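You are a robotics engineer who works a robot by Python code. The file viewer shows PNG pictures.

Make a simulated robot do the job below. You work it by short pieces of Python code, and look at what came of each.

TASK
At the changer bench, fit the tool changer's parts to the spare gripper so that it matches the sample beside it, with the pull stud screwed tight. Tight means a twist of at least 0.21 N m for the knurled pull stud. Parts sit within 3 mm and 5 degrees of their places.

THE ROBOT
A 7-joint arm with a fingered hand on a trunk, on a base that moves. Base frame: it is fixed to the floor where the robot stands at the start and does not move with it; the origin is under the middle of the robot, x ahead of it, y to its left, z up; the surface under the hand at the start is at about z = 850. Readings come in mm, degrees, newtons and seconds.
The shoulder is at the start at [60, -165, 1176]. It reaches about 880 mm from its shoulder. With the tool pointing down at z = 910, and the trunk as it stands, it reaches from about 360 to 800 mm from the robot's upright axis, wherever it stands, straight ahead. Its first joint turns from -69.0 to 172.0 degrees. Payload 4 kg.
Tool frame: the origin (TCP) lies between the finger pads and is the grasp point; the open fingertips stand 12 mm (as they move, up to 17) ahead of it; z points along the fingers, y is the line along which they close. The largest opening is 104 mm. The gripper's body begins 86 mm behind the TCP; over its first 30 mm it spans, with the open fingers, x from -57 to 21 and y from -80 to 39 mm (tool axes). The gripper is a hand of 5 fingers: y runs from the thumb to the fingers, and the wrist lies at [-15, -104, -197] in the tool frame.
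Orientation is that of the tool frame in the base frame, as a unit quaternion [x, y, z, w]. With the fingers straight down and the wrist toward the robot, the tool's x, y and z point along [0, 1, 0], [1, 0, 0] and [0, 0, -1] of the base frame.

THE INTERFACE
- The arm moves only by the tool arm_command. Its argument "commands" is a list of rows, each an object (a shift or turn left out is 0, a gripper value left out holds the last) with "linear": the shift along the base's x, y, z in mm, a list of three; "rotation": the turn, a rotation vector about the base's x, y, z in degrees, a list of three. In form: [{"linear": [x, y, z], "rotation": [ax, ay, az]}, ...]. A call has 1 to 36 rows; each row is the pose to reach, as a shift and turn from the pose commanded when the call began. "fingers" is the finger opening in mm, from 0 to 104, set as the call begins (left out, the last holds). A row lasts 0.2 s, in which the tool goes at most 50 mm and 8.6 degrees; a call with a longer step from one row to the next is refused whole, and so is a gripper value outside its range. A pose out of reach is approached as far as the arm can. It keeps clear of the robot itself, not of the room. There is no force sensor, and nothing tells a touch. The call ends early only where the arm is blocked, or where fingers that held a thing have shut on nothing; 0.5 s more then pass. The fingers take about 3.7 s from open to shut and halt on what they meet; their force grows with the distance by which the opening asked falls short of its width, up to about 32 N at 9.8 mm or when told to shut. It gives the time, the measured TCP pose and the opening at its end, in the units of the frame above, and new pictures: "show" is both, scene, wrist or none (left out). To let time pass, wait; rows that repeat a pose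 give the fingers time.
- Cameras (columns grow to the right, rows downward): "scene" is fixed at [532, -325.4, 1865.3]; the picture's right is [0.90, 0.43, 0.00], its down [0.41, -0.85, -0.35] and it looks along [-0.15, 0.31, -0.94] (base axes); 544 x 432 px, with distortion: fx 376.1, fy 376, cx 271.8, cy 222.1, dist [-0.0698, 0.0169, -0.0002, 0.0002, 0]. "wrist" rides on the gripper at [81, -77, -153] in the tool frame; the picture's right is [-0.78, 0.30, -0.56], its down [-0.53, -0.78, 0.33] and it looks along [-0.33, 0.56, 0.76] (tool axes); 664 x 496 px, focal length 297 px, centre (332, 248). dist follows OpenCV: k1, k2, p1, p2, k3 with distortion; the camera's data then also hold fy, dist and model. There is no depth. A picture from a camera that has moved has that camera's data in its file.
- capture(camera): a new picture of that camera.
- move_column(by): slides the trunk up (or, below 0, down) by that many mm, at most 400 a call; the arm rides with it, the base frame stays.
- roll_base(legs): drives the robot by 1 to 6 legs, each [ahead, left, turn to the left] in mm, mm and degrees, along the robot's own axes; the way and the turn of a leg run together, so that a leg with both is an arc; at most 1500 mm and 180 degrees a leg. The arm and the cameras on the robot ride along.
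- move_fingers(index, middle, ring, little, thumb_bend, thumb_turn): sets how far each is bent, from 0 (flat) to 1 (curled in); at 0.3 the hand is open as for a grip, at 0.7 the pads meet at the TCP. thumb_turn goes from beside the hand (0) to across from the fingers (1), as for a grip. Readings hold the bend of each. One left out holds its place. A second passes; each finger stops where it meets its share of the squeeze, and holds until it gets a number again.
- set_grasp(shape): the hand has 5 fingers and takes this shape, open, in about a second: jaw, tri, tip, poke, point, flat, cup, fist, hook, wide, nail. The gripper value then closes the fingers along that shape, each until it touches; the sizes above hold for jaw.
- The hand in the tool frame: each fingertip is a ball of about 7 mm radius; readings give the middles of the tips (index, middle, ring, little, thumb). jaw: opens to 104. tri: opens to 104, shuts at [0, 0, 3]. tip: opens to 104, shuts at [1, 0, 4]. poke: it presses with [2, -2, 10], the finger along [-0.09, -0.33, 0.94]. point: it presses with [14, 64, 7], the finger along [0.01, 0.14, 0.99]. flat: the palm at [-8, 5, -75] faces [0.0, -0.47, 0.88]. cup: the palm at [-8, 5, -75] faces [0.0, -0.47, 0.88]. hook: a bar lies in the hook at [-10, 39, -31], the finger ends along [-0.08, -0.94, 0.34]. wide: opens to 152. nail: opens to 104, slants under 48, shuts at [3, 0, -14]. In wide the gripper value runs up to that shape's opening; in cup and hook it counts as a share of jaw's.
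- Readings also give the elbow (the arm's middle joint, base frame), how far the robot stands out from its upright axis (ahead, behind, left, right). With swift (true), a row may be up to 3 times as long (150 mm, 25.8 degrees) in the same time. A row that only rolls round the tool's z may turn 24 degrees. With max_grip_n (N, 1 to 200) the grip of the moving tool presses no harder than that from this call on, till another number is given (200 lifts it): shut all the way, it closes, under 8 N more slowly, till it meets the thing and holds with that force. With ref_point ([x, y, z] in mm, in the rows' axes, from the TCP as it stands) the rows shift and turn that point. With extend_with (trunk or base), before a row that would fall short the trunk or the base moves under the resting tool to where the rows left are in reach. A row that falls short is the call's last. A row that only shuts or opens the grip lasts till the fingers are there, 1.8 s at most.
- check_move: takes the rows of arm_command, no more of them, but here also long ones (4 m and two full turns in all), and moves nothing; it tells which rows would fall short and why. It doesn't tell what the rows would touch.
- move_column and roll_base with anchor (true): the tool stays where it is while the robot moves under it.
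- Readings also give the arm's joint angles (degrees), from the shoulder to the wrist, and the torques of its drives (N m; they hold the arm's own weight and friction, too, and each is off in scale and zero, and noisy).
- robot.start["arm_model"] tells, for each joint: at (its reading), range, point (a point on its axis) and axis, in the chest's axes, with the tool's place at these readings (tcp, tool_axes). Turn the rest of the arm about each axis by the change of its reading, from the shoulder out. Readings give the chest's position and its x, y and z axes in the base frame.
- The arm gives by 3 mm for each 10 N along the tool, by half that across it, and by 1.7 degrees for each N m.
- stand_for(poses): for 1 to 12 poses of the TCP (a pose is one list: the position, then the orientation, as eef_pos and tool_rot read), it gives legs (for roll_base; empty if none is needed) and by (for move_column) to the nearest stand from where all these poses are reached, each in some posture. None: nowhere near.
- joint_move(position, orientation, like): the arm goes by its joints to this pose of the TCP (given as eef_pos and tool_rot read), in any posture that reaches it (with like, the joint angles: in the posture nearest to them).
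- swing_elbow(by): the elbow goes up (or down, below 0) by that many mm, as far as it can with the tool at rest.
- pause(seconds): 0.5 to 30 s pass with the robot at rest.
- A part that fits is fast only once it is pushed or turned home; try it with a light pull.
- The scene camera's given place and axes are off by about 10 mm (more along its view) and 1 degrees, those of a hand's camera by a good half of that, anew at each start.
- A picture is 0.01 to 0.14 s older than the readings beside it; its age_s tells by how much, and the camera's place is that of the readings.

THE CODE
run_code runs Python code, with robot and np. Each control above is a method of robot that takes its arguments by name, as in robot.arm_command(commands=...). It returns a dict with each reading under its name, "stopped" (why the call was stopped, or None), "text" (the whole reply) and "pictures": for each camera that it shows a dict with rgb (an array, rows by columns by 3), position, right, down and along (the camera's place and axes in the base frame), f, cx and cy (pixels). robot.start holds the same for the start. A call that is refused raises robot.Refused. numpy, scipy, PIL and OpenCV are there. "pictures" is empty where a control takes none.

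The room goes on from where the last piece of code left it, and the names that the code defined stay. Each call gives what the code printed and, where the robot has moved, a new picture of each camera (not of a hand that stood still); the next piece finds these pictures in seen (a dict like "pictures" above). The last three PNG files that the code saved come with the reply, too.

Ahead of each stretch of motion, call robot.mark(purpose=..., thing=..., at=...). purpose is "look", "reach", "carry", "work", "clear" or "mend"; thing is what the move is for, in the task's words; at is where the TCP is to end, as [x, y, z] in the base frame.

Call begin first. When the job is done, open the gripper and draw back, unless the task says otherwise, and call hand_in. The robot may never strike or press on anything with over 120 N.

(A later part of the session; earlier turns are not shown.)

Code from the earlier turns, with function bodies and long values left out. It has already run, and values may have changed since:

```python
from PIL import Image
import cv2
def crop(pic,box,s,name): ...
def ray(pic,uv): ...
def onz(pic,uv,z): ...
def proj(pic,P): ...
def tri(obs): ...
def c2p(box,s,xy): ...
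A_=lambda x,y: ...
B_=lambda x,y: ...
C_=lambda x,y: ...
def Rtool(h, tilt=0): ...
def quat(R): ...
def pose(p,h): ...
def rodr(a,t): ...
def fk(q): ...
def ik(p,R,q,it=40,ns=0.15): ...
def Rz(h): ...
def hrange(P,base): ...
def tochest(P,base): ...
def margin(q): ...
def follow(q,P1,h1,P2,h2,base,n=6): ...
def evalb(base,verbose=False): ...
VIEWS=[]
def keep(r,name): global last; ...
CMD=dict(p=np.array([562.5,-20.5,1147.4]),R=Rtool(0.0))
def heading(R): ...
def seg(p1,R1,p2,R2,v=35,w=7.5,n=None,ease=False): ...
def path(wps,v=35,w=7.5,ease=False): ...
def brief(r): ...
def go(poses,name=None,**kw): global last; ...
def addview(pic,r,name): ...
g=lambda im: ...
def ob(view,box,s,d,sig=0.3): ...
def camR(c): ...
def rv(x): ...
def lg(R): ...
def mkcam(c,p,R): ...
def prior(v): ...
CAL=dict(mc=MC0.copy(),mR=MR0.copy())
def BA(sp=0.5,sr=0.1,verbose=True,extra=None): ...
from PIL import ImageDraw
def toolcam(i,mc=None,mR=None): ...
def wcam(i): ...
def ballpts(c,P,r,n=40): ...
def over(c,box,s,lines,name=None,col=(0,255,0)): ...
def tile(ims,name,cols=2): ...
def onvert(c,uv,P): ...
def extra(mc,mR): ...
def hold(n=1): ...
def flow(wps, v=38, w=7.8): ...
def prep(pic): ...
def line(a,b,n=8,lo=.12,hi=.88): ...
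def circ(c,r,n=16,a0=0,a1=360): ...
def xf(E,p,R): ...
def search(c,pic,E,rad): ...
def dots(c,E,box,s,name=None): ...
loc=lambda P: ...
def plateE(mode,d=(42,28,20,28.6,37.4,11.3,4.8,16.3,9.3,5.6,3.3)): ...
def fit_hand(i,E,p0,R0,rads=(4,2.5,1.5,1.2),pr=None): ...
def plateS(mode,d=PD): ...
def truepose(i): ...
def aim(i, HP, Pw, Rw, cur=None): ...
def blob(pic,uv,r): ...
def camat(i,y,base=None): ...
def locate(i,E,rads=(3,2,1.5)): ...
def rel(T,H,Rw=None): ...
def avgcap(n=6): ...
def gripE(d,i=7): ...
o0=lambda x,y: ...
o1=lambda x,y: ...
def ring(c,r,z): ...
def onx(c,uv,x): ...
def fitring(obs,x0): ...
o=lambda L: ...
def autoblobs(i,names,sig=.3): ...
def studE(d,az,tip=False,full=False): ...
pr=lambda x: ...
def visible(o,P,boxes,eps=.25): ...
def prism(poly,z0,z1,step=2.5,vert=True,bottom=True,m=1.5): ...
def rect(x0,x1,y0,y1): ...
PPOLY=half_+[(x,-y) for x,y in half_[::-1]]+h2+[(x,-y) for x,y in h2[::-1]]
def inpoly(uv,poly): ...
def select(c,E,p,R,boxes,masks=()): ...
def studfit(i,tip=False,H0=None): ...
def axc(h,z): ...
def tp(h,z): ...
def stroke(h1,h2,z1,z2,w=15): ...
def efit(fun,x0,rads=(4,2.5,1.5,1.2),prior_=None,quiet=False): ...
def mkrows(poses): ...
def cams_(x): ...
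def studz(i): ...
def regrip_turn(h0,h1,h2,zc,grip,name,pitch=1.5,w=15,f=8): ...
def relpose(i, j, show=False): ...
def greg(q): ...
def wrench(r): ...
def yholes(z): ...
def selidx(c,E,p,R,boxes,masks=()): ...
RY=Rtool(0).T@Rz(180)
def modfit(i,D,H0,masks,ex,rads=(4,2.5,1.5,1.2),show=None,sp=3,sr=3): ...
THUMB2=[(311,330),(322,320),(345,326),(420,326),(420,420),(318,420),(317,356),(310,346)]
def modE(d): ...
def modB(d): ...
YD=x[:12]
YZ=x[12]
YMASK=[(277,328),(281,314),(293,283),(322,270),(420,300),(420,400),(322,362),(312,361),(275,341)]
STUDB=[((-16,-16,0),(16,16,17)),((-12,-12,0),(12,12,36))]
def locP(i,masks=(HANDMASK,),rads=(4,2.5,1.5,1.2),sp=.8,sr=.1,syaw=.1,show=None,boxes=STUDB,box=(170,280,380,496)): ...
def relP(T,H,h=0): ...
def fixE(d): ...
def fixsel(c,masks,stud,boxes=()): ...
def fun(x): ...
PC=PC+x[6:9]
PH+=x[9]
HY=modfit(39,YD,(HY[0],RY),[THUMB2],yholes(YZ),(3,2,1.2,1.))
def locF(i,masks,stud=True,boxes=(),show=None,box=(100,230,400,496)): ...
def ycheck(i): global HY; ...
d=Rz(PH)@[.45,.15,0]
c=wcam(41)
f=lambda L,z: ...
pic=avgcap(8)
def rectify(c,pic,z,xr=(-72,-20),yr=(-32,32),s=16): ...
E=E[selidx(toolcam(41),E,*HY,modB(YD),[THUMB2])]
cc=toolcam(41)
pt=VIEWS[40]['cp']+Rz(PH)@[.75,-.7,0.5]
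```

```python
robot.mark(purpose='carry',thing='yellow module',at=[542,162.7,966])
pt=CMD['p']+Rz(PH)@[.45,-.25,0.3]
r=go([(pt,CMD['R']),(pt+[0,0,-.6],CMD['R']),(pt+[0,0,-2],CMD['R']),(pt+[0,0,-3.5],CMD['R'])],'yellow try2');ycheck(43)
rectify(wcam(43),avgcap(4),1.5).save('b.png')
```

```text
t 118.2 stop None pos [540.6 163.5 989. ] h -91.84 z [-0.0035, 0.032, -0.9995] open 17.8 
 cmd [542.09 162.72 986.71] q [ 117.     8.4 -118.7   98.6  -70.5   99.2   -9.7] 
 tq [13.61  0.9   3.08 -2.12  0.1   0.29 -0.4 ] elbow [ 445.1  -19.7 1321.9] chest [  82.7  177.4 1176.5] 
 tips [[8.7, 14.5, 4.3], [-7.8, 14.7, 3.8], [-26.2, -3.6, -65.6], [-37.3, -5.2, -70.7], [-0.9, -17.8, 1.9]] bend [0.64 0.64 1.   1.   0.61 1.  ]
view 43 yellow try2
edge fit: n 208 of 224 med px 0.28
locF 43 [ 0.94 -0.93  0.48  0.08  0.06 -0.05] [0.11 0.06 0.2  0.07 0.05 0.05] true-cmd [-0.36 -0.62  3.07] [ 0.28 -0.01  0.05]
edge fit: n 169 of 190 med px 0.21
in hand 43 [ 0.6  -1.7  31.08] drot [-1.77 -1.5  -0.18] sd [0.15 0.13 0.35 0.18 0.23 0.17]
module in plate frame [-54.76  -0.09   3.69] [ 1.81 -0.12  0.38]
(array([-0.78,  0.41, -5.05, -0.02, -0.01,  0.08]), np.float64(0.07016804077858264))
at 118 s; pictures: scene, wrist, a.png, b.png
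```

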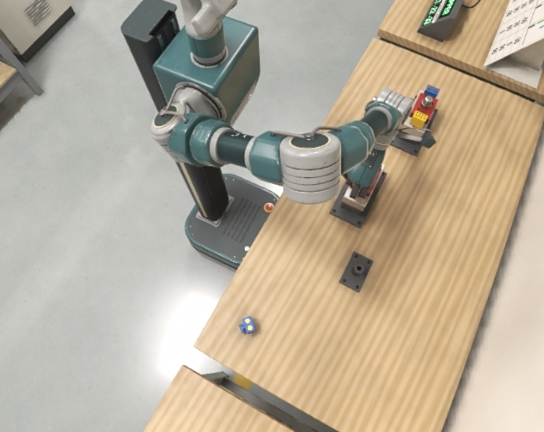

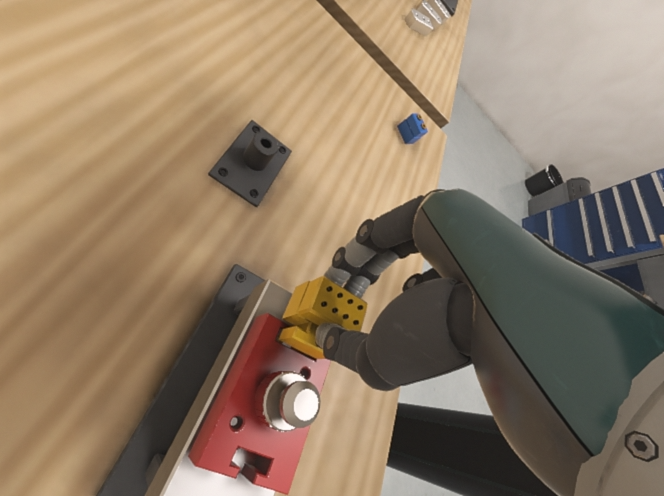

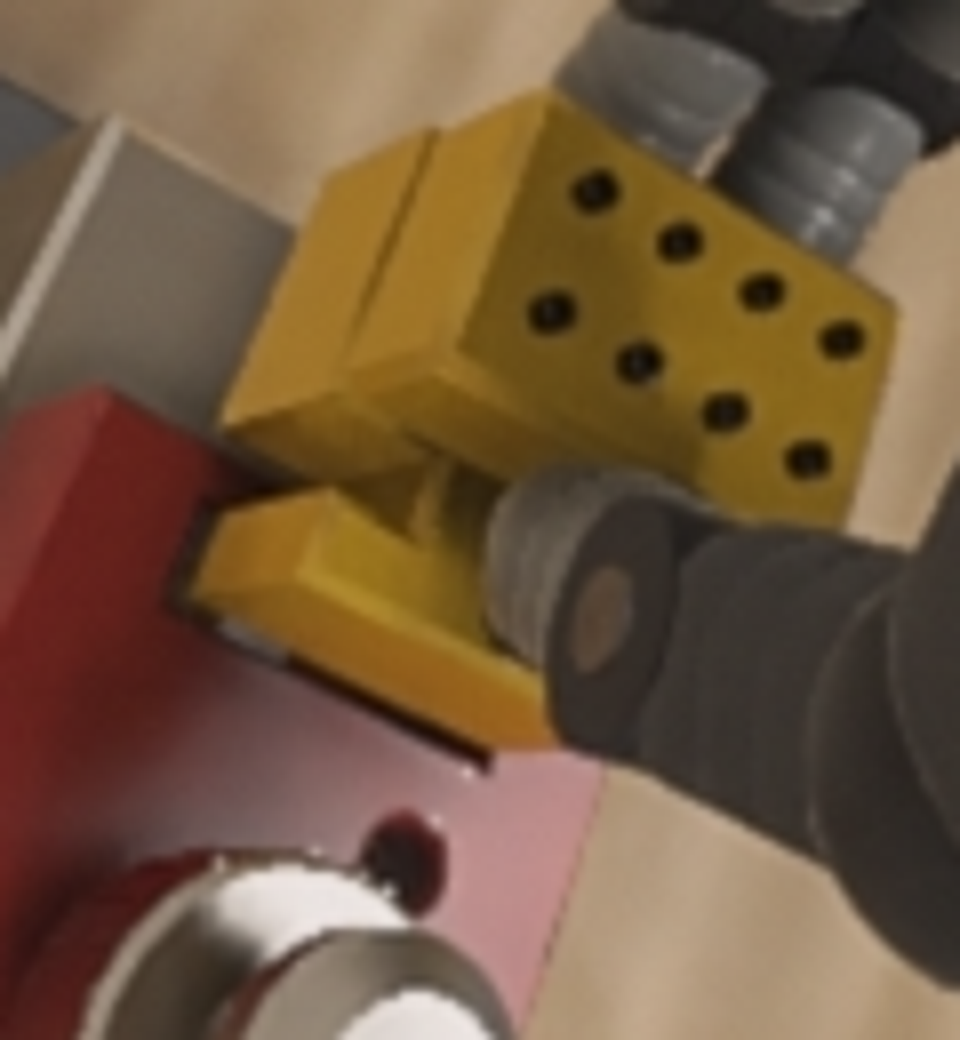

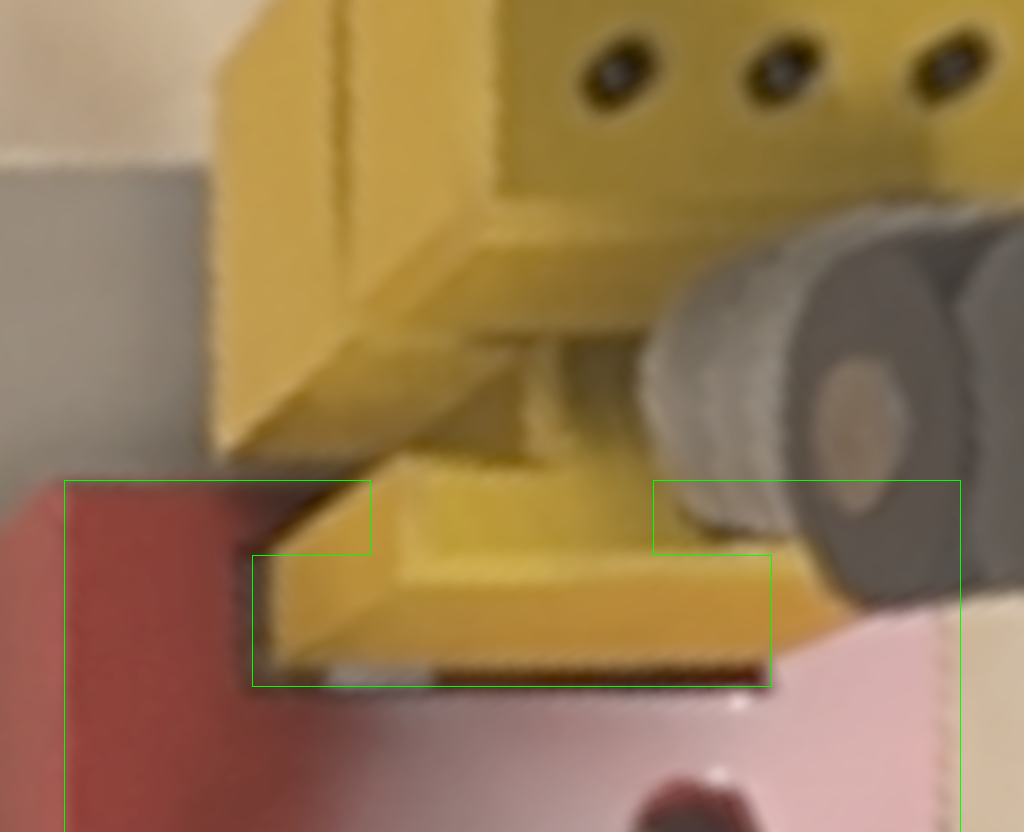

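```python
def ortho(c,pic,cx,cy,z,r=60,s=1.):
    g_=np.arange(-r,r,s);Xg,Yg=np.meshgrid(cx+g_,cy+g_);uv=proj(c,np.stack([Xg.ravel(),Yg.ravel(),np.full(Xg.size,z)],1)).astype(np.float32)
    u,v=uv[:,0].reshape(Xg.shape),uv[:,1].reshape(Xg.shape)
    if '_wood' not in pic:
        hsv=cv2.cvtColor(pic['rgb'],cv2.COLOR_RGB2HSV);m=((hsv[...,0]>11)&(hsv[...,0]<22)&(hsv[...,1]>55)&(hsv[...,1]<135)&(hsv[...,2]>100)).astype(np.uint8);pic['_wood']=cv2.erode(m,np.ones((25,25),np.uint8))
    im=cv2.remap(np.log(g(pic['rgb'])+1),u,v,cv2.INTER_CUBIC);m=cv2.remap(pic['_wood'],u,v,cv2.INTER_NEAREST)
    return cv2.GaussianBlur(im,(0,0),1.5)-cv2.GaussianBlur(im,(0,0),4),cv2.erode(m,np.ones((15,15),np.uint8))>0
def sweep(i,j,cx,cy):
    zs=np.arange(844,857,.25);sc=[]
    for z in zs:
        a,ma=ortho(wcam(i),VIEWS[i]['pic'],cx,cy,z);b,mb=ortho(wcam(j),VIEWS[j]['pic'],cx,cy,z);m=ma&mb
        sc.append(np.corrcoef(a[m],b[m])[0,1] if m.sum()>500 else 0)
    print(i,j,cx,cy,'z',zs[np.argmax(sc)],'ncc %.3f'%max(sc),m.sum())
for a in[(2,36,600,-200),(0,2,600,-180),(3,36,720,-200),(0,3,740,-250),(15,19,480,60),(31,19,560,70),(39,31,660,200),(39,15,660,150),(39,6,650,200),(35,15,640,300),(28,15,640,350),(39,1,520,0),(39,0,540,-80)]: sweep(*a)
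tile([crop(VIEWS[39]['pic'],(380,112,425,160),13,'a.png'),crop(VIEWS[28]['pic'],(462,170,507,212),13,'a.png'),crop(VIEWS[17]['pic'],(310,35,385,115),8,'a.png'),crop(VIEWS[30]['pic'],(255,325,330,405),8,'a.png')],'a.png')
tile([rectify(wcam(i),VIEWS[i]['pic'],.5,(-48,-22),(-30,30),11) for i in(15,16,30,26,19,29)],'b.png')
```

```text
2 36 600 -200 z 849.75 ncc 0.937 9366
0 2 600 -180 z 850.0 ncc 0.948 10002
3 36 720 -200 z 850.5 ncc 0.947 6915
0 3 740 -250 z 850.0 ncc 0.939 5697
15 19 480 60 z 844.0 ncc 0.000 189
31 19 560 70 z 849.25 ncc 0.900 3083
39 31 660 200 z 844.0 ncc 0.000 0
39 15 660 150 z 849.25 ncc 0.969 2676
39 6 650 200 z 848.5 ncc 0.956 3074
35 15 640 300 z 849.75 ncc 0.943 943
28 15 640 350 z 848.75 ncc 0.717 794
39 1 520 0 z 847.0 ncc 0.973 7534
39 0 540 -80 z 847.75 ncc 0.971 11692
at 118 s; pictures: a.png, b.png
```

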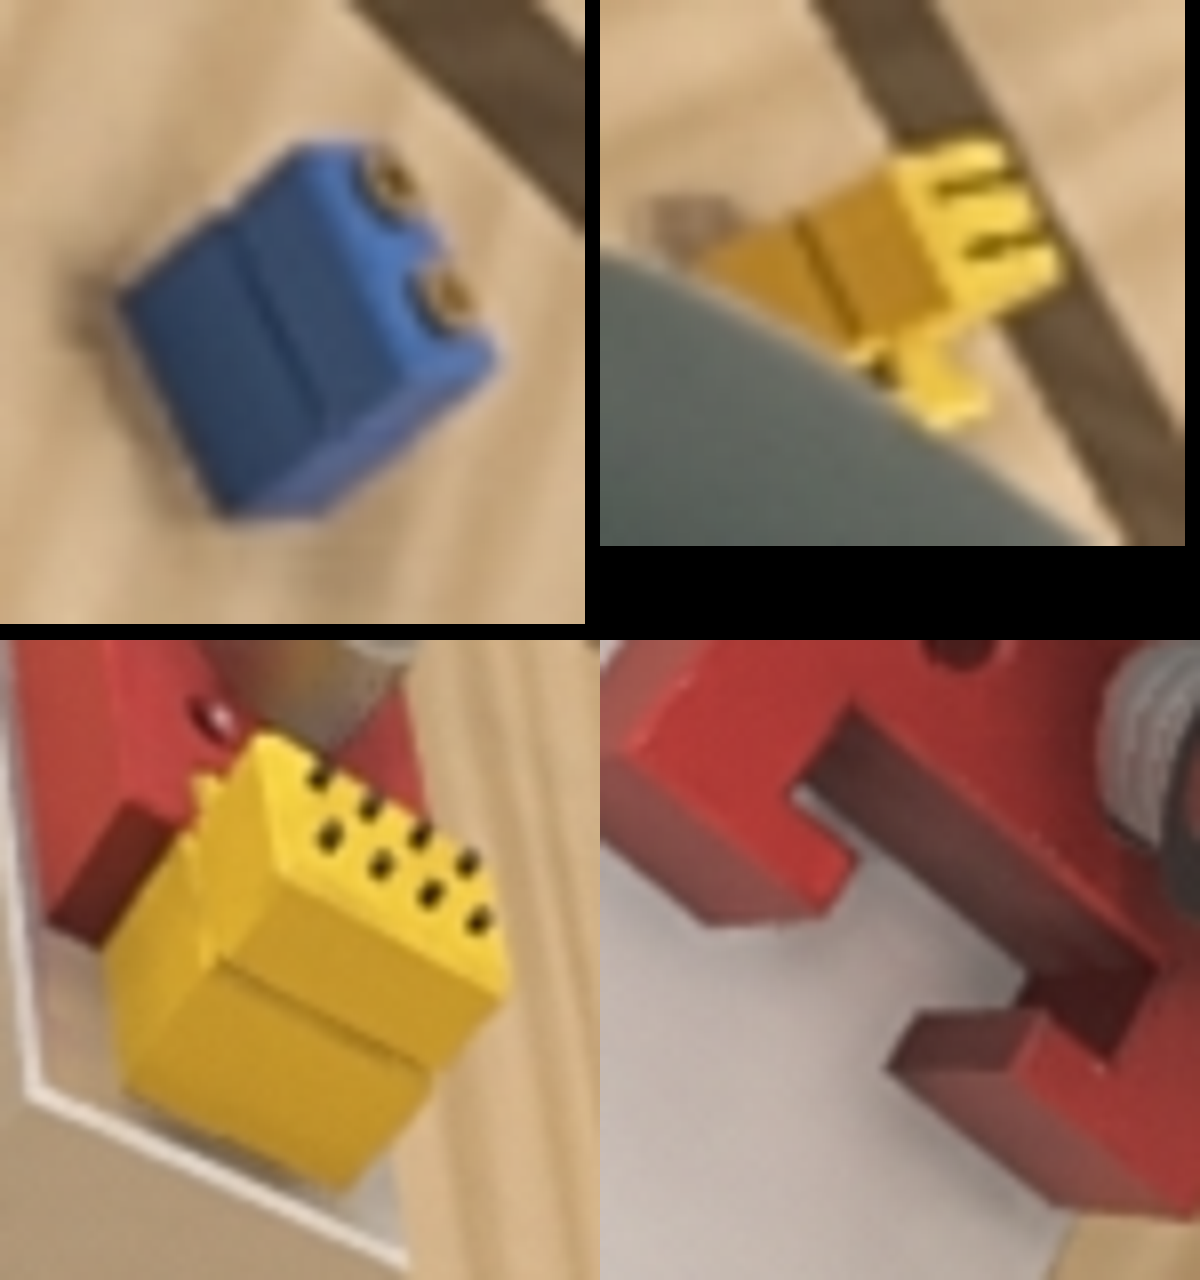

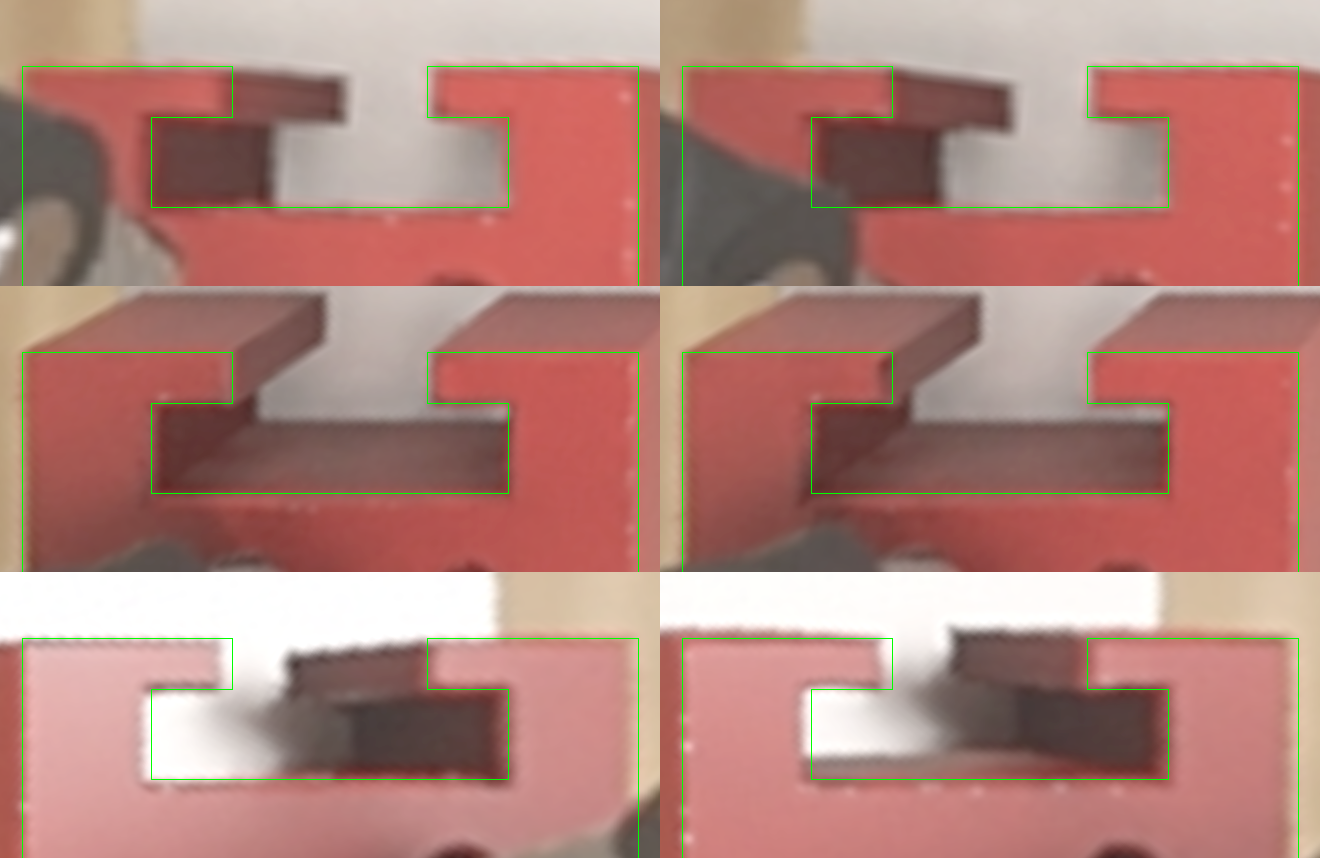

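```python
robot.mark(purpose='mend',thing='yellow module',at=[542,163,992])
pt,Rt=aim(43,HY,PC+Rz(PH)@[-54.15,-.7,6.2],Rz(PH))
pt=pt+[-.2,-.9,2.5]   # take out the give of the loaded arm
print(pt)
r=go([(np.r_[CMD['p'][:2],991.3],CMD['R']),(pt,Rt),(pt,Rt)],'yellow re-aimed');ycheck(44)
rectify(wcam(44),avgcap(4),4.5).save('b.png')
```

```text
[541.54 162.52 991.7 ]
t 119.0 stop None pos [540.5 163.3 991. ] h -92.38 z [0.0266, 0.0294, -0.9992] open 17.8 
 cmd [541.54 162.52 991.7 ] q [ 117.7    8.4 -118.6   99.7  -70.9   98.9   -7.8] 
 tq [15.99  1.99  3.96 -2.54 -0.23  0.92 -0.3 ] elbow [ 445.1  -16.4 1323.8] chest [  83.1  177.6 1176.3] 
 tips [[8.7, 14.5, 4.3], [-7.8, 14.7, 3.8], [-26.2, -3.6, -65.6], [-37.3, -5.2, -70.7], [-0.4, -19.5, 2.5]] bend [0.64 0.64 1.   1.   0.61 1.  ]
view 44 yellow re-aimed
edge fit: n 203 of 225 med px 0.21
locF 44 [ 0.02  0.24  0.48  0.12  0.11 -0.02] [0.11 0.06 0.19 0.06 0.05 0.05] true-cmd [-0.58  0.33  0.53] [ 0.33  0.15 -0.05]
edge fit: n 164 of 190 med px 0.20
in hand 44 [ 0.97 -1.64 31.27] drot [-1.91 -0.31 -0.41] sd [0.14 0.13 0.34 0.17 0.24 0.18]
module in plate frame [-54.15  -0.57   5.97] [-1.03  0.11  0.1 ]
(array([-0.38, -0.27,  0.74, -0.01, -0.01,  0.08]), np.float64(0.0705021490401739))
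at 119 s; pictures: scene, wrist, a.png, b.png
```

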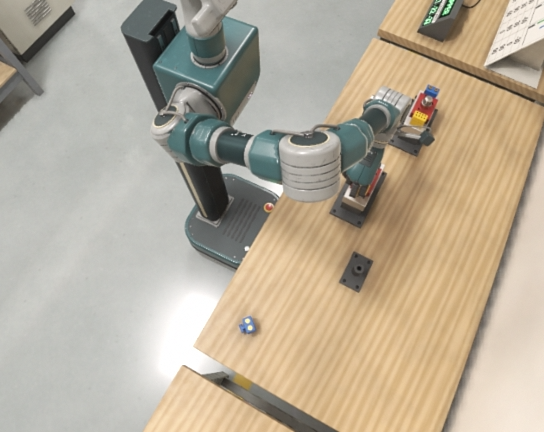

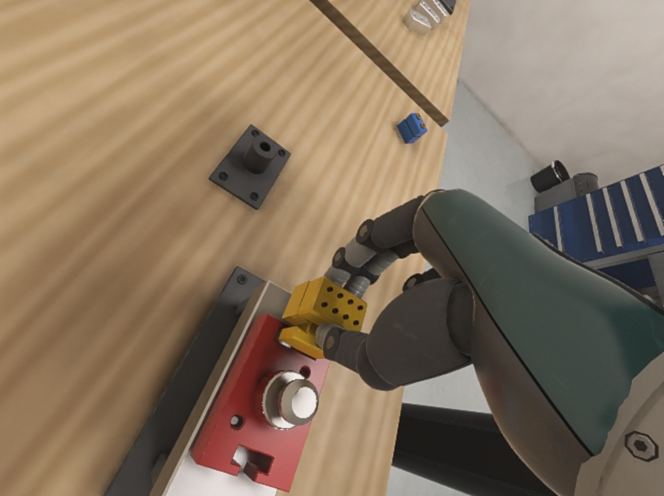

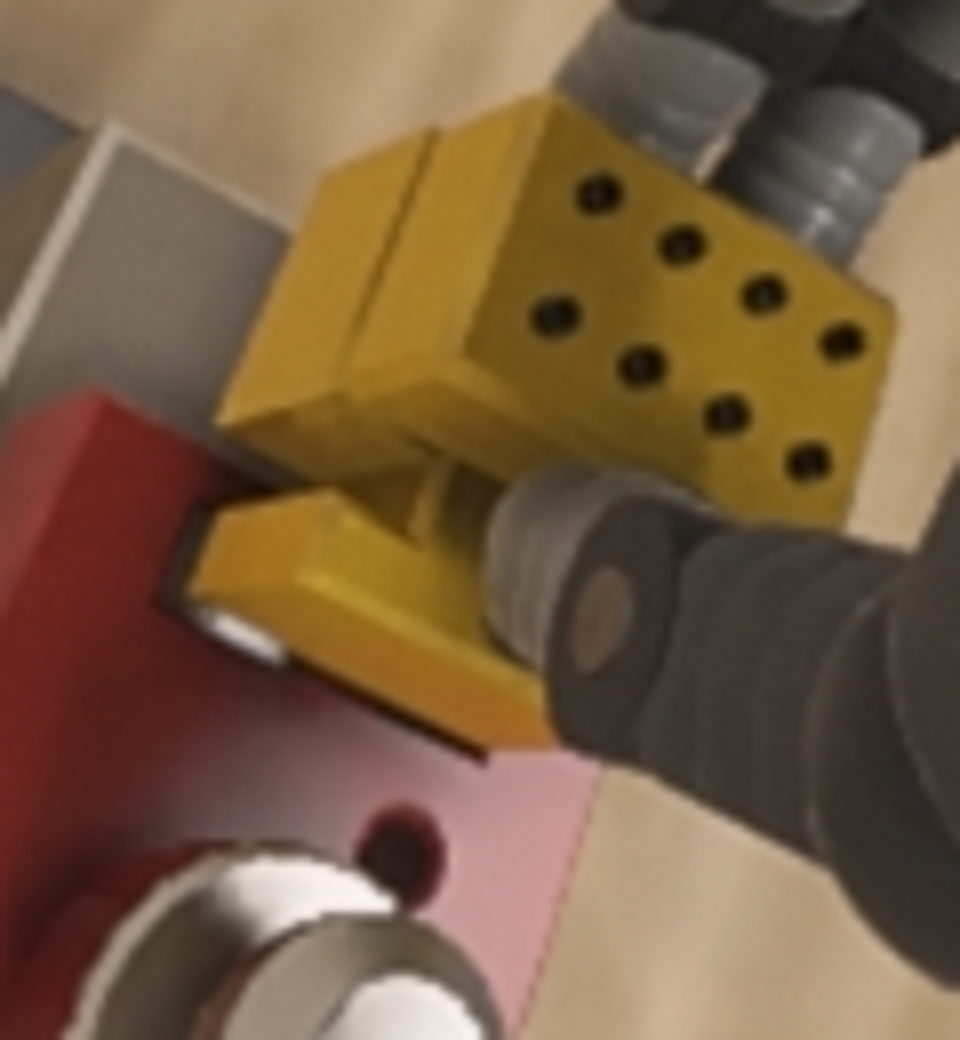

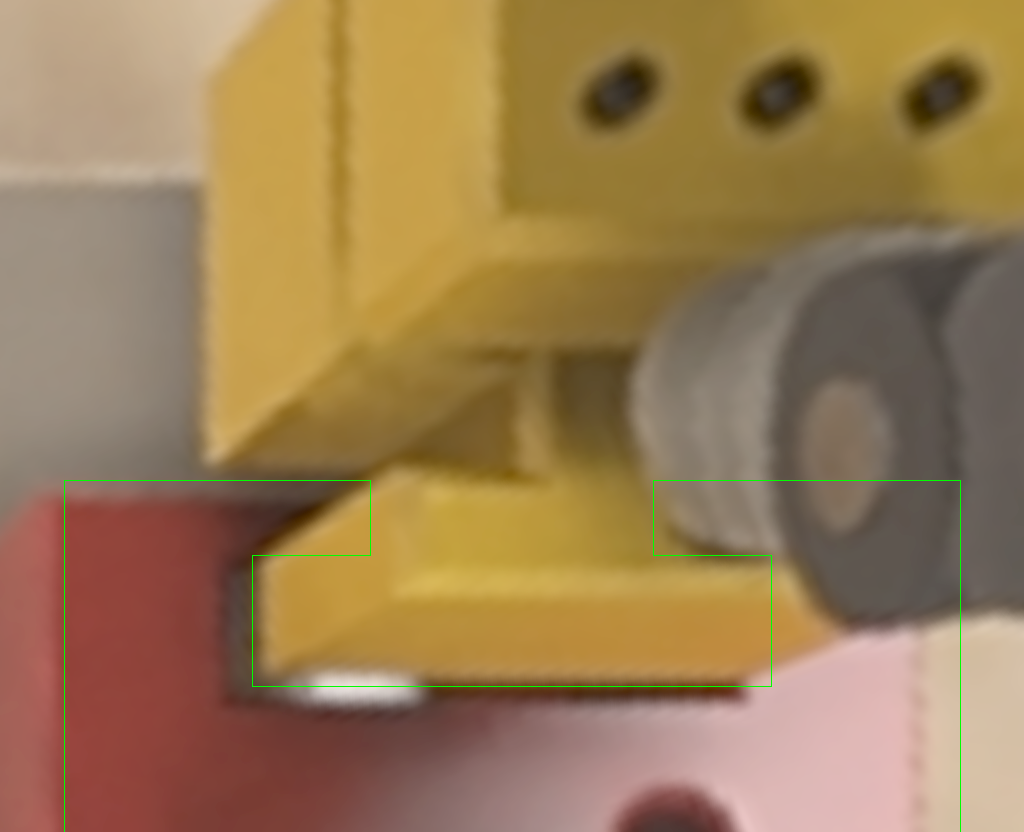

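```python
robot.mark(purpose='carry',thing='yellow module',at=[542,162.7,966])
pt,Rt=aim(44,HY,PC+Rz(PH)@[-54.15,-.6,5.8],Rz(PH))
r=go([(pt,Rt),(pt+[0,0,-1.5],Rt),(pt+[0,0,-3.5],Rt),(pt+[0,0,-5.5],Rt)],'yellow try3');ycheck(45)
rectify(wcam(45),avgcap(4),2.3).save('b.png')
```

```text
t 120.0 stop None pos [541.6 163.6 990.1] h -92.51 z [0.0087, 0.0318, -0.9995] open 18.0 
 cmd [542.12 162.45 986.05] q [ 117.1    8.5 -118.6   99.   -70.8   99.    -8.6] 
 tq [12.11  1.26  3.23 -1.21  0.25 -0.01 -0.38] elbow [ 445.1  -17.8 1322. ] chest [  82.4  177.9 1175.9] 
 tips [[8.7, 14.5, 4.3], [-7.8, 14.7, 3.8], [-26.2, -3.6, -65.6], [-37.3, -5.2, -70.7], [-1.5, -18.7, 3.5]] bend [0.64 0.64 1.   1.   0.61 1.  ]
view 45 yellow try3
edge fit: n 211 of 222 med px 0.26
locF 45 [ 0.44 -0.62  0.67  0.1   0.08 -0.  ] [0.11 0.06 0.2  0.07 0.05 0.05] true-cmd [-0.11 -0.31  4.11] [ 0.39  0.06 -0.08]
edge fit: n 169 of 191 med px 0.22
in hand 45 [ 0.94 -1.63 30.78] drot [-2.08 -1.03 -0.28] sd [0.15 0.13 0.32 0.17 0.22 0.18]
module in plate frame [-54.77  -1.11   4.38] [ 0.63  0.11 -0.14]
(array([-1.28,  0.7 , -7.7 , -0.01, -0.02,  0.03]), np.float64(0.07012669629663822))
at 120 s; pictures: scene, wrist, a.png, b.png
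```

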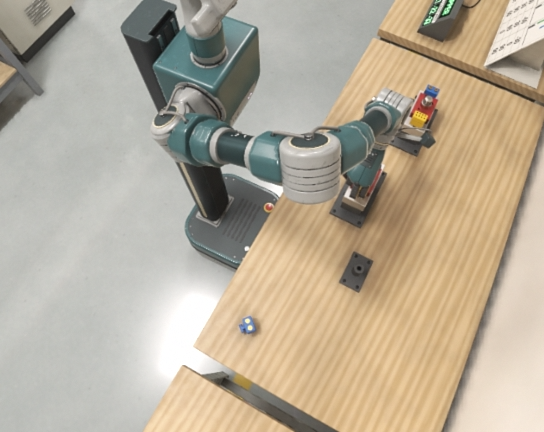

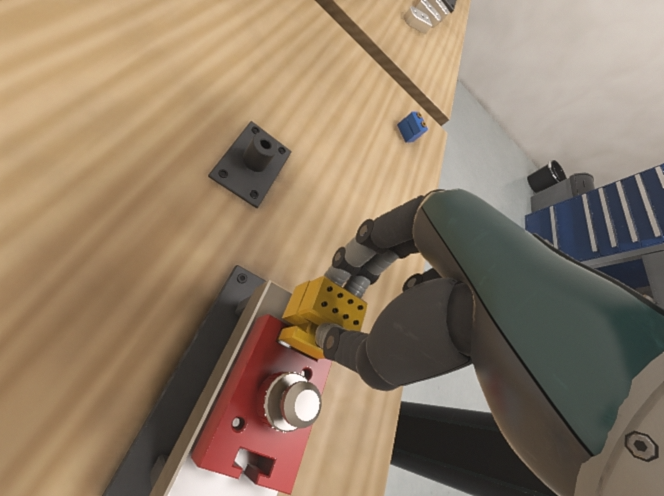

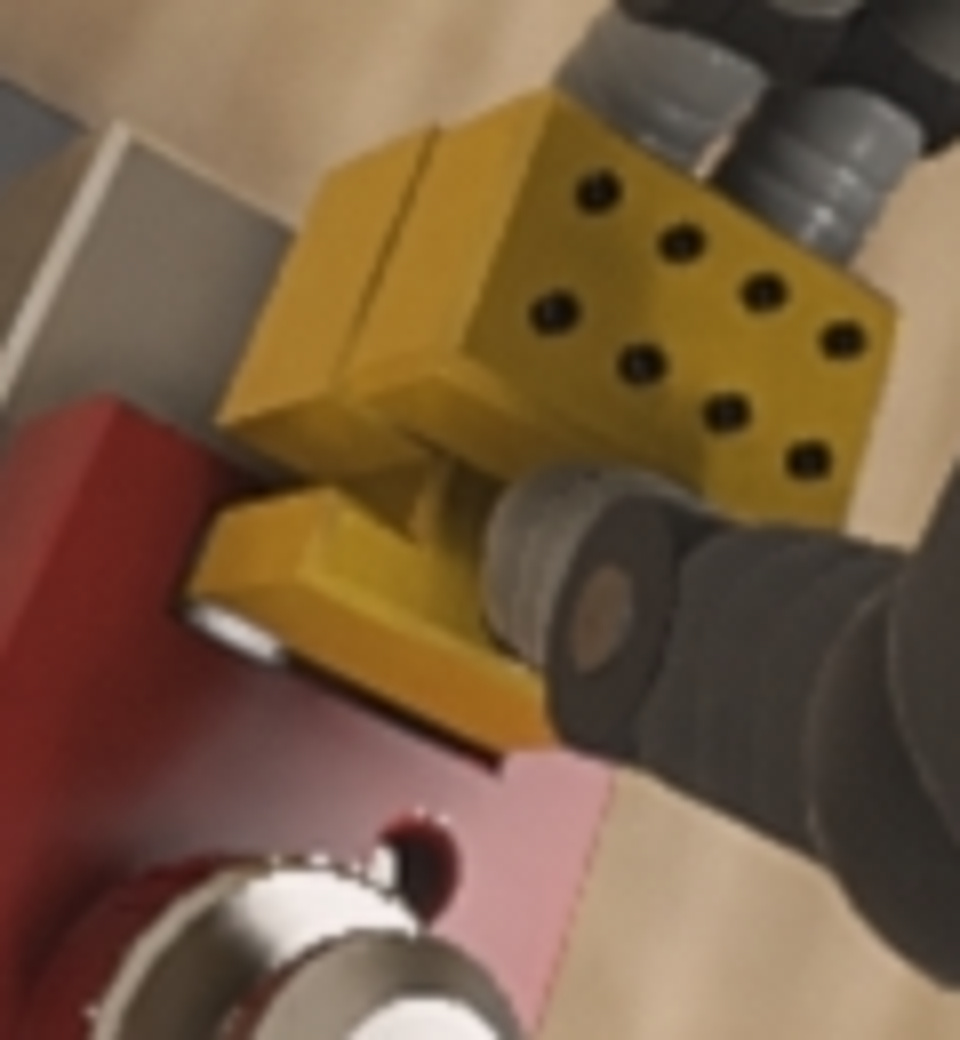

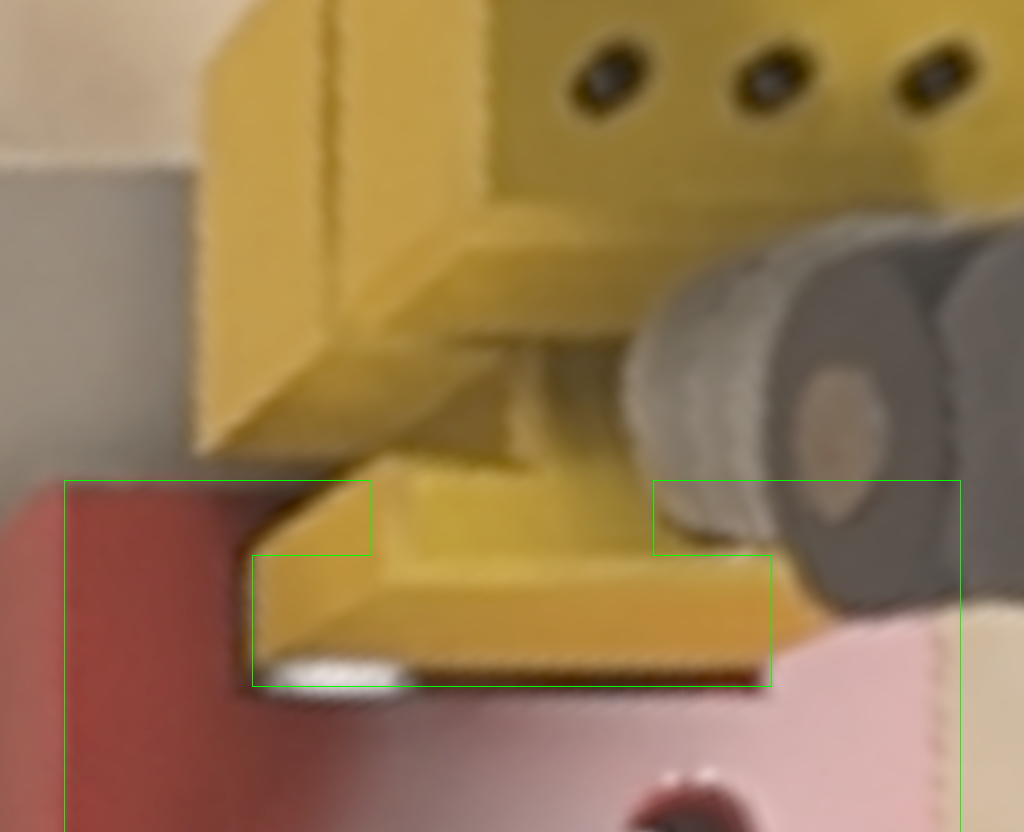

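```python
robot.mark(purpose='work',thing='yellow module',at=[542,163.5,987])
p0=np.r_[CMD['p'][:2],988.7];Rt=CMD['R']
r=go([(p0+Rz(PH)@d,Rt) for d in([.2,.3,.2],[.6,.4,0],[1.0,.4,-.1],[1.4,.4,-.2],[1.4,.4,-.3])],'yellow slid');ycheck(46)
rectify(wcam(46),avgcap(4),2.3).save('b.png')
```

```text
t 121.1 stop None pos [540.4 165.3 990.4] h -92.40 z [0.0066, 0.0299, -0.9995] open 18.0 
 cmd [541.77 163.86 988.4 ] q [ 117.     8.2 -118.5   98.9  -70.6   99.1   -8.5] 
 tq [15.7   1.13  5.01 -3.31 -0.17  0.66 -0.23] elbow [ 447.5  -17.7 1320.8] chest [  83.6  176.6 1174.5] 
 tips [[8.7, 14.5, 4.3], [-7.8, 14.7, 3.8], [-26.2, -3.6, -65.6], [-37.3, -5.2, -70.7], [0.1, -18.9, 2.8]] bend [0.64 0.64 1.   1.   0.61 1.  ]
view 46 yellow slid
edge fit: n 210 of 224 med px 0.22
locF 46 [ 0.29 -1.07 -0.3   0.06  0.06 -0.01] [0.11 0.06 0.2  0.07 0.05 0.05] true-cmd [-0.44 -0.35  1.15] [0.18 0.22 0.03]
edge fit: n 162 of 191 med px 0.19
in hand 46 [ 0.91 -1.31 31.37] drot [-2.32 -0.52 -0.28] sd [0.14 0.13 0.34 0.18 0.22 0.18]
module in plate frame [-53.84  -0.26   3.16] [ 0.28  0.56 -0.05]
(array([-0.13,  1.74,  1.24, -0.03, -0.01, -0.04]), np.float64(0.07018739124067916))
at 121 s; pictures: scene, wrist, a.png, b.png
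```

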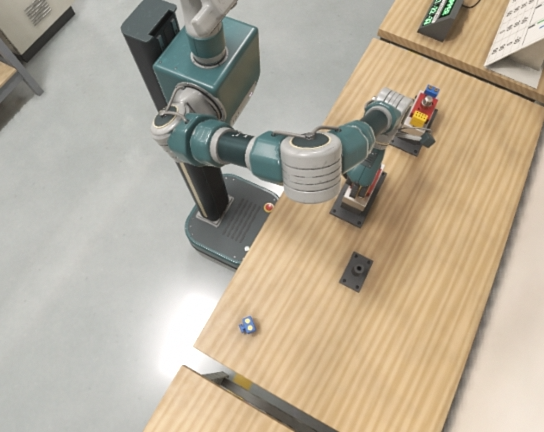

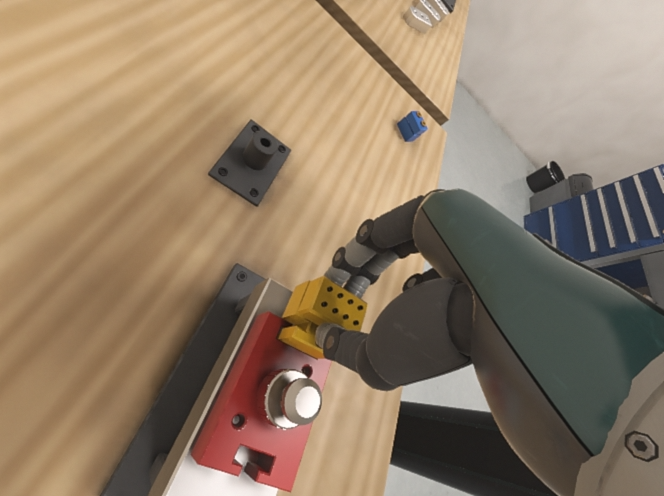

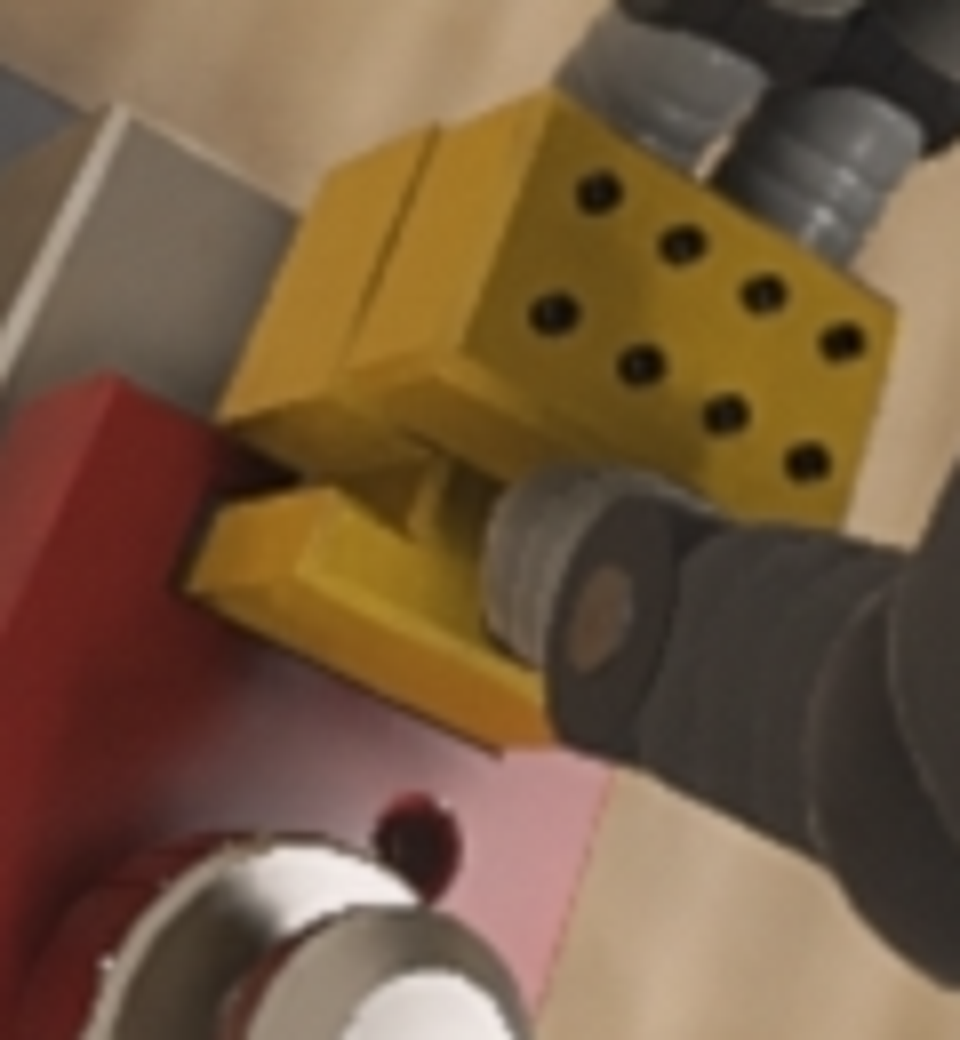

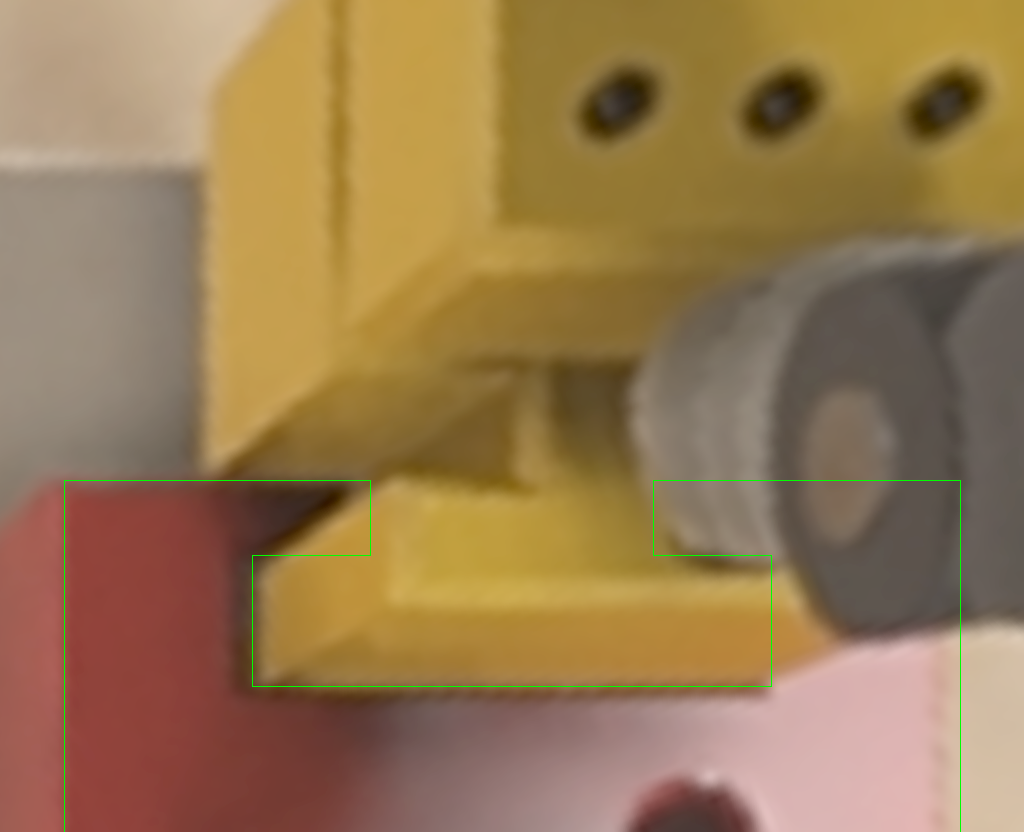

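```python
robot.mark(purpose='carry',thing='yellow module',at=[541.8,163.5,966])
p0=CMD['p']
r=go([(p0+Rz(PH)@d,Rt) for d in([-.2,0,-1],[-.4,0,-3],[-.4,0,-5.5])],'yellow going');ycheck(47)
```

```text
t 122.1 stop None pos [540.6 166.4 983.8] h -92.40 z [0.0067, 0.0338, -0.9994] open 18.0 
 cmd [541.75 163.46 982.9 ] q [ 116.4    8.1 -118.8   98.9  -71.    98.7   -8.3] 
 tq [15.18  0.77  4.47 -3.25 -0.29  0.47 -0.3 ] elbow [ 447.6  -14.2 1318.8] chest [  83.6  176.5 1174.6] 
 tips [[8.7, 14.5, 4.3], [-7.8, 14.7, 3.8], [-26.2, -3.6, -65.6], [-37.3, -5.2, -70.7], [-1.1, -17.5, 3.4]] bend [0.64 0.64 1.   1.   0.61 1.  ]
view 47 yellow going
edge fit: n 205 of 222 med px 0.21
locF 47 [ 0.07 -1.96  0.31  0.05  0.04 -0.03] [0.11 0.05 0.19 0.06 0.05 0.05] true-cmd [-0.65  0.    1.2 ] [ 0.34  0.18 -0.01]
edge fit: n 158 of 192 med px 0.30
in hand 47 [ 0.08  0.06 31.81] drot [-3.99 -1.27 -0.68] sd [0.2  0.14 0.35 0.19 0.27 0.21]
module in plate frame [-55.15   0.78  -2.78] [0.99 2.06 0.33]
(array([ 0.53,  1.61, -0.72, -0.04, -0.01,  0.05]), np.float64(0.07008805142449936))
at 122 s; pictures: scene, wrist, a.png
```

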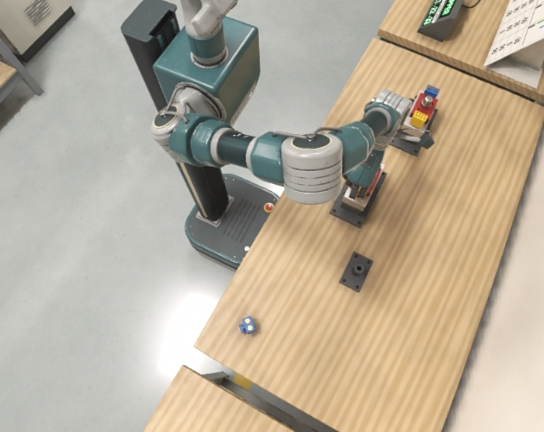

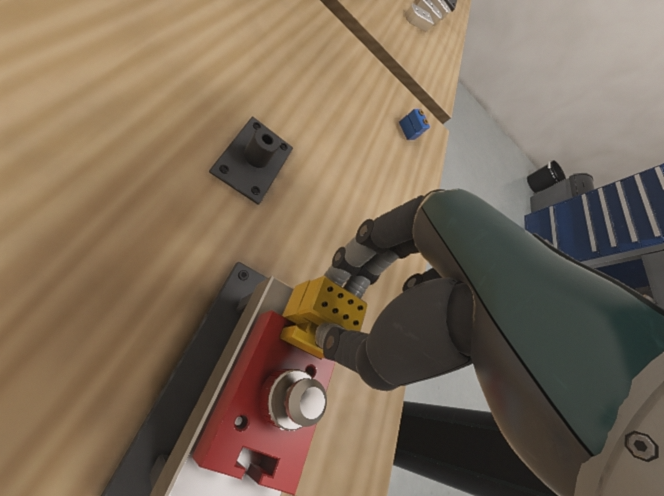

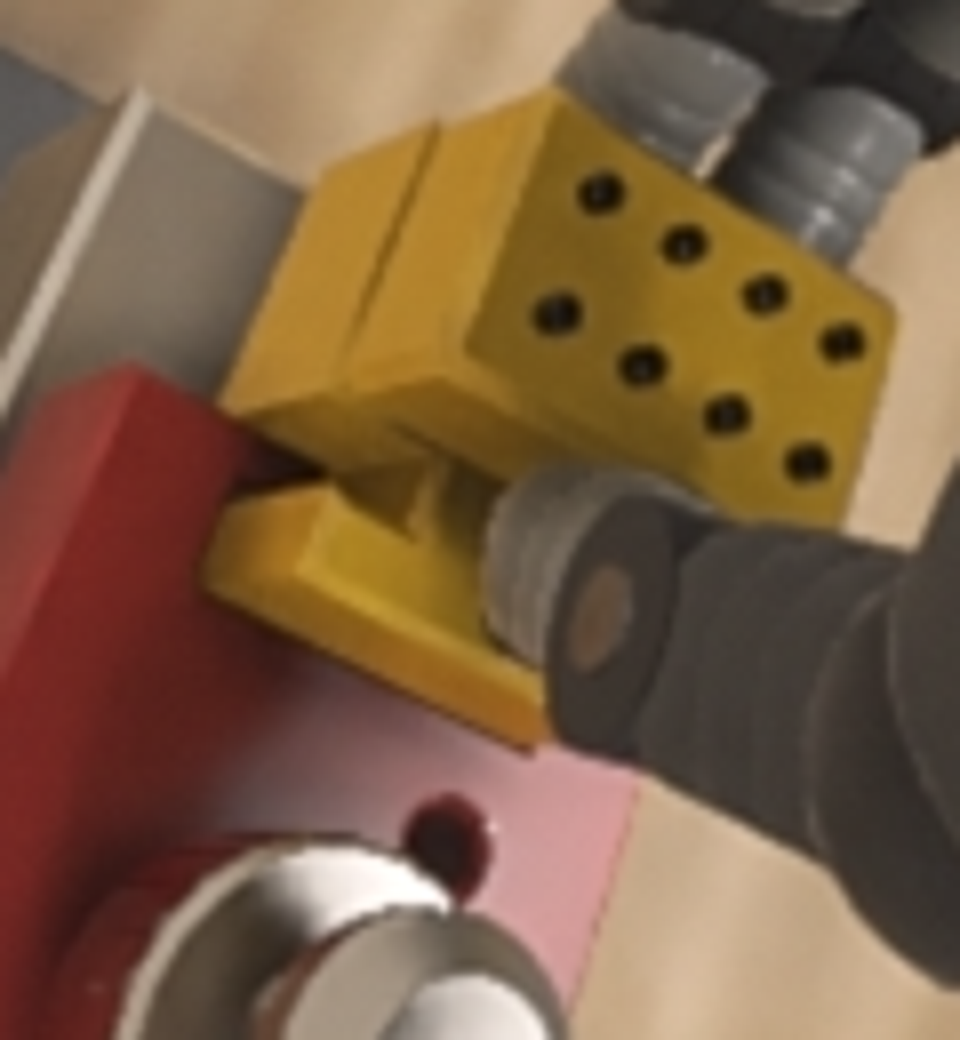

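```python
def modfit(i,D,H0,masks,ex,rads=(4,2.5,1.5,1.2),show=None,sp=3,sr=3,T=None):
    c=toolcam(i);E=np.vstack([modE(D),ex]);k=selidx(c,E,*H0,modB(D),masks)
    if T is not None:
        Pw=xf(xf(E,*H0),*T)[:,:3];k&=visible(Rz(-PH)@(T[0]+T[1]@CAL['mc']-PC),(Pw-PC)@Rz(PH),[((-42.6,-28,-22),(42.6,28,2.2))]+STUDB)
    E=E[k]
    H=fit_hand(i,E,*H0,rads,lambda x:x/[sp,sp,sp,sr,sr,sr])
    if show: dots(c,xf(E,*H),(255,235,395,385),7,show)
    return H
HY0=(np.array([.95,-1.5,31.2]),rv([-2.1,-.4,-.3])@RY)
def ycheck(i):
    global HY
    T=locF(i,[YMASK]);HY=modfit(i,YD,HY0,[THUMB2],yholes(YZ),(3,2,1.5,1.),T=T,sr=1.5);relP(T,HY);print(wrench(VIEWS[i]['r']))
    crop(VIEWS[i]['pic'],(255,265,375,395),8,'a.png')
ycheck(47)
p0=CMD['p']+Rz(PH)@[-.3,0,0]
r=go([(np.r_[p0[:2],z],Rt) for z in(980,976.5,973,970,967.5,965.5,964)],'yellow home');ycheck(48)
```

```text
edge fit: n 205 of 222 med px 0.21
locF 47 [ 0.07 -1.96  0.31  0.05  0.04 -0.03] [0.11 0.05 0.19 0.06 0.05 0.05] true-cmd [-0.65  0.    1.2 ] [ 0.34  0.18 -0.01]
edge fit: n 135 of 163 med px 0.21
in hand 47 [ 0.77 -0.61 33.23] drot [-0.    1.01 -0.46] sd [0.18 0.25 0.41 0.26 0.23 0.23]
module in plate frame [-54.44   0.07  -4.17] [-0.91  0.19  0.37]
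(array([ 0.53,  1.61, -0.72, -0.04, -0.01,  0.05]), np.float64(0.07008805142449936))
t 123.6 stop None pos [540.3 164.3 968.1] h -92.40 z [0.0107, 0.0318, -0.9994] open 17.9 
 cmd [541.74 163.16 964.  ] q [ 114.8    7.9 -119.7   99.1  -72.5   97.3   -7.4] 
 tq [11.97  1.5   1.95 -1.6  -0.02  0.04 -0.33] elbow [ 453.6  -15.6 1309.3] chest [  82.   176.8 1175.5] 
 tips [[8.7, 14.5, 4.3], [-7.8, 14.7, 3.8], [-26.2, -3.6, -65.6], [-37.3, -5.2, -70.7], [-0.6, -19.0, 3.3]] bend [0.64 0.64 1.   1.   0.61 1.  ]
view 48 yellow home
edge fit: n 171 of 205 med px 0.18
locF 48 [ 0.47 -0.96  0.22  0.08  0.02 -0.03] [0.1  0.04 0.18 0.06 0.05 0.05] true-cmd [-0.66 -0.05  4.13] [ 0.41 -0.09 -0.02]
edge fit: n 120 of 138 med px 0.23
in hand 48 [ 1.06 -3.28 30.33] drot [ 1.97 -0.97 -0.19] sd [0.24 0.49 0.47 0.5  0.24 0.24]
module in plate frame [-52.19  -0.34 -17.13] [ 0.81 -1.87  0.17]
(array([ 0.25, -0.86, -9.65, -0.01, -0.01,  0.02]), np.float64(0.069720099019176))
at 124 s; pictures: scene, wrist, a.png
```

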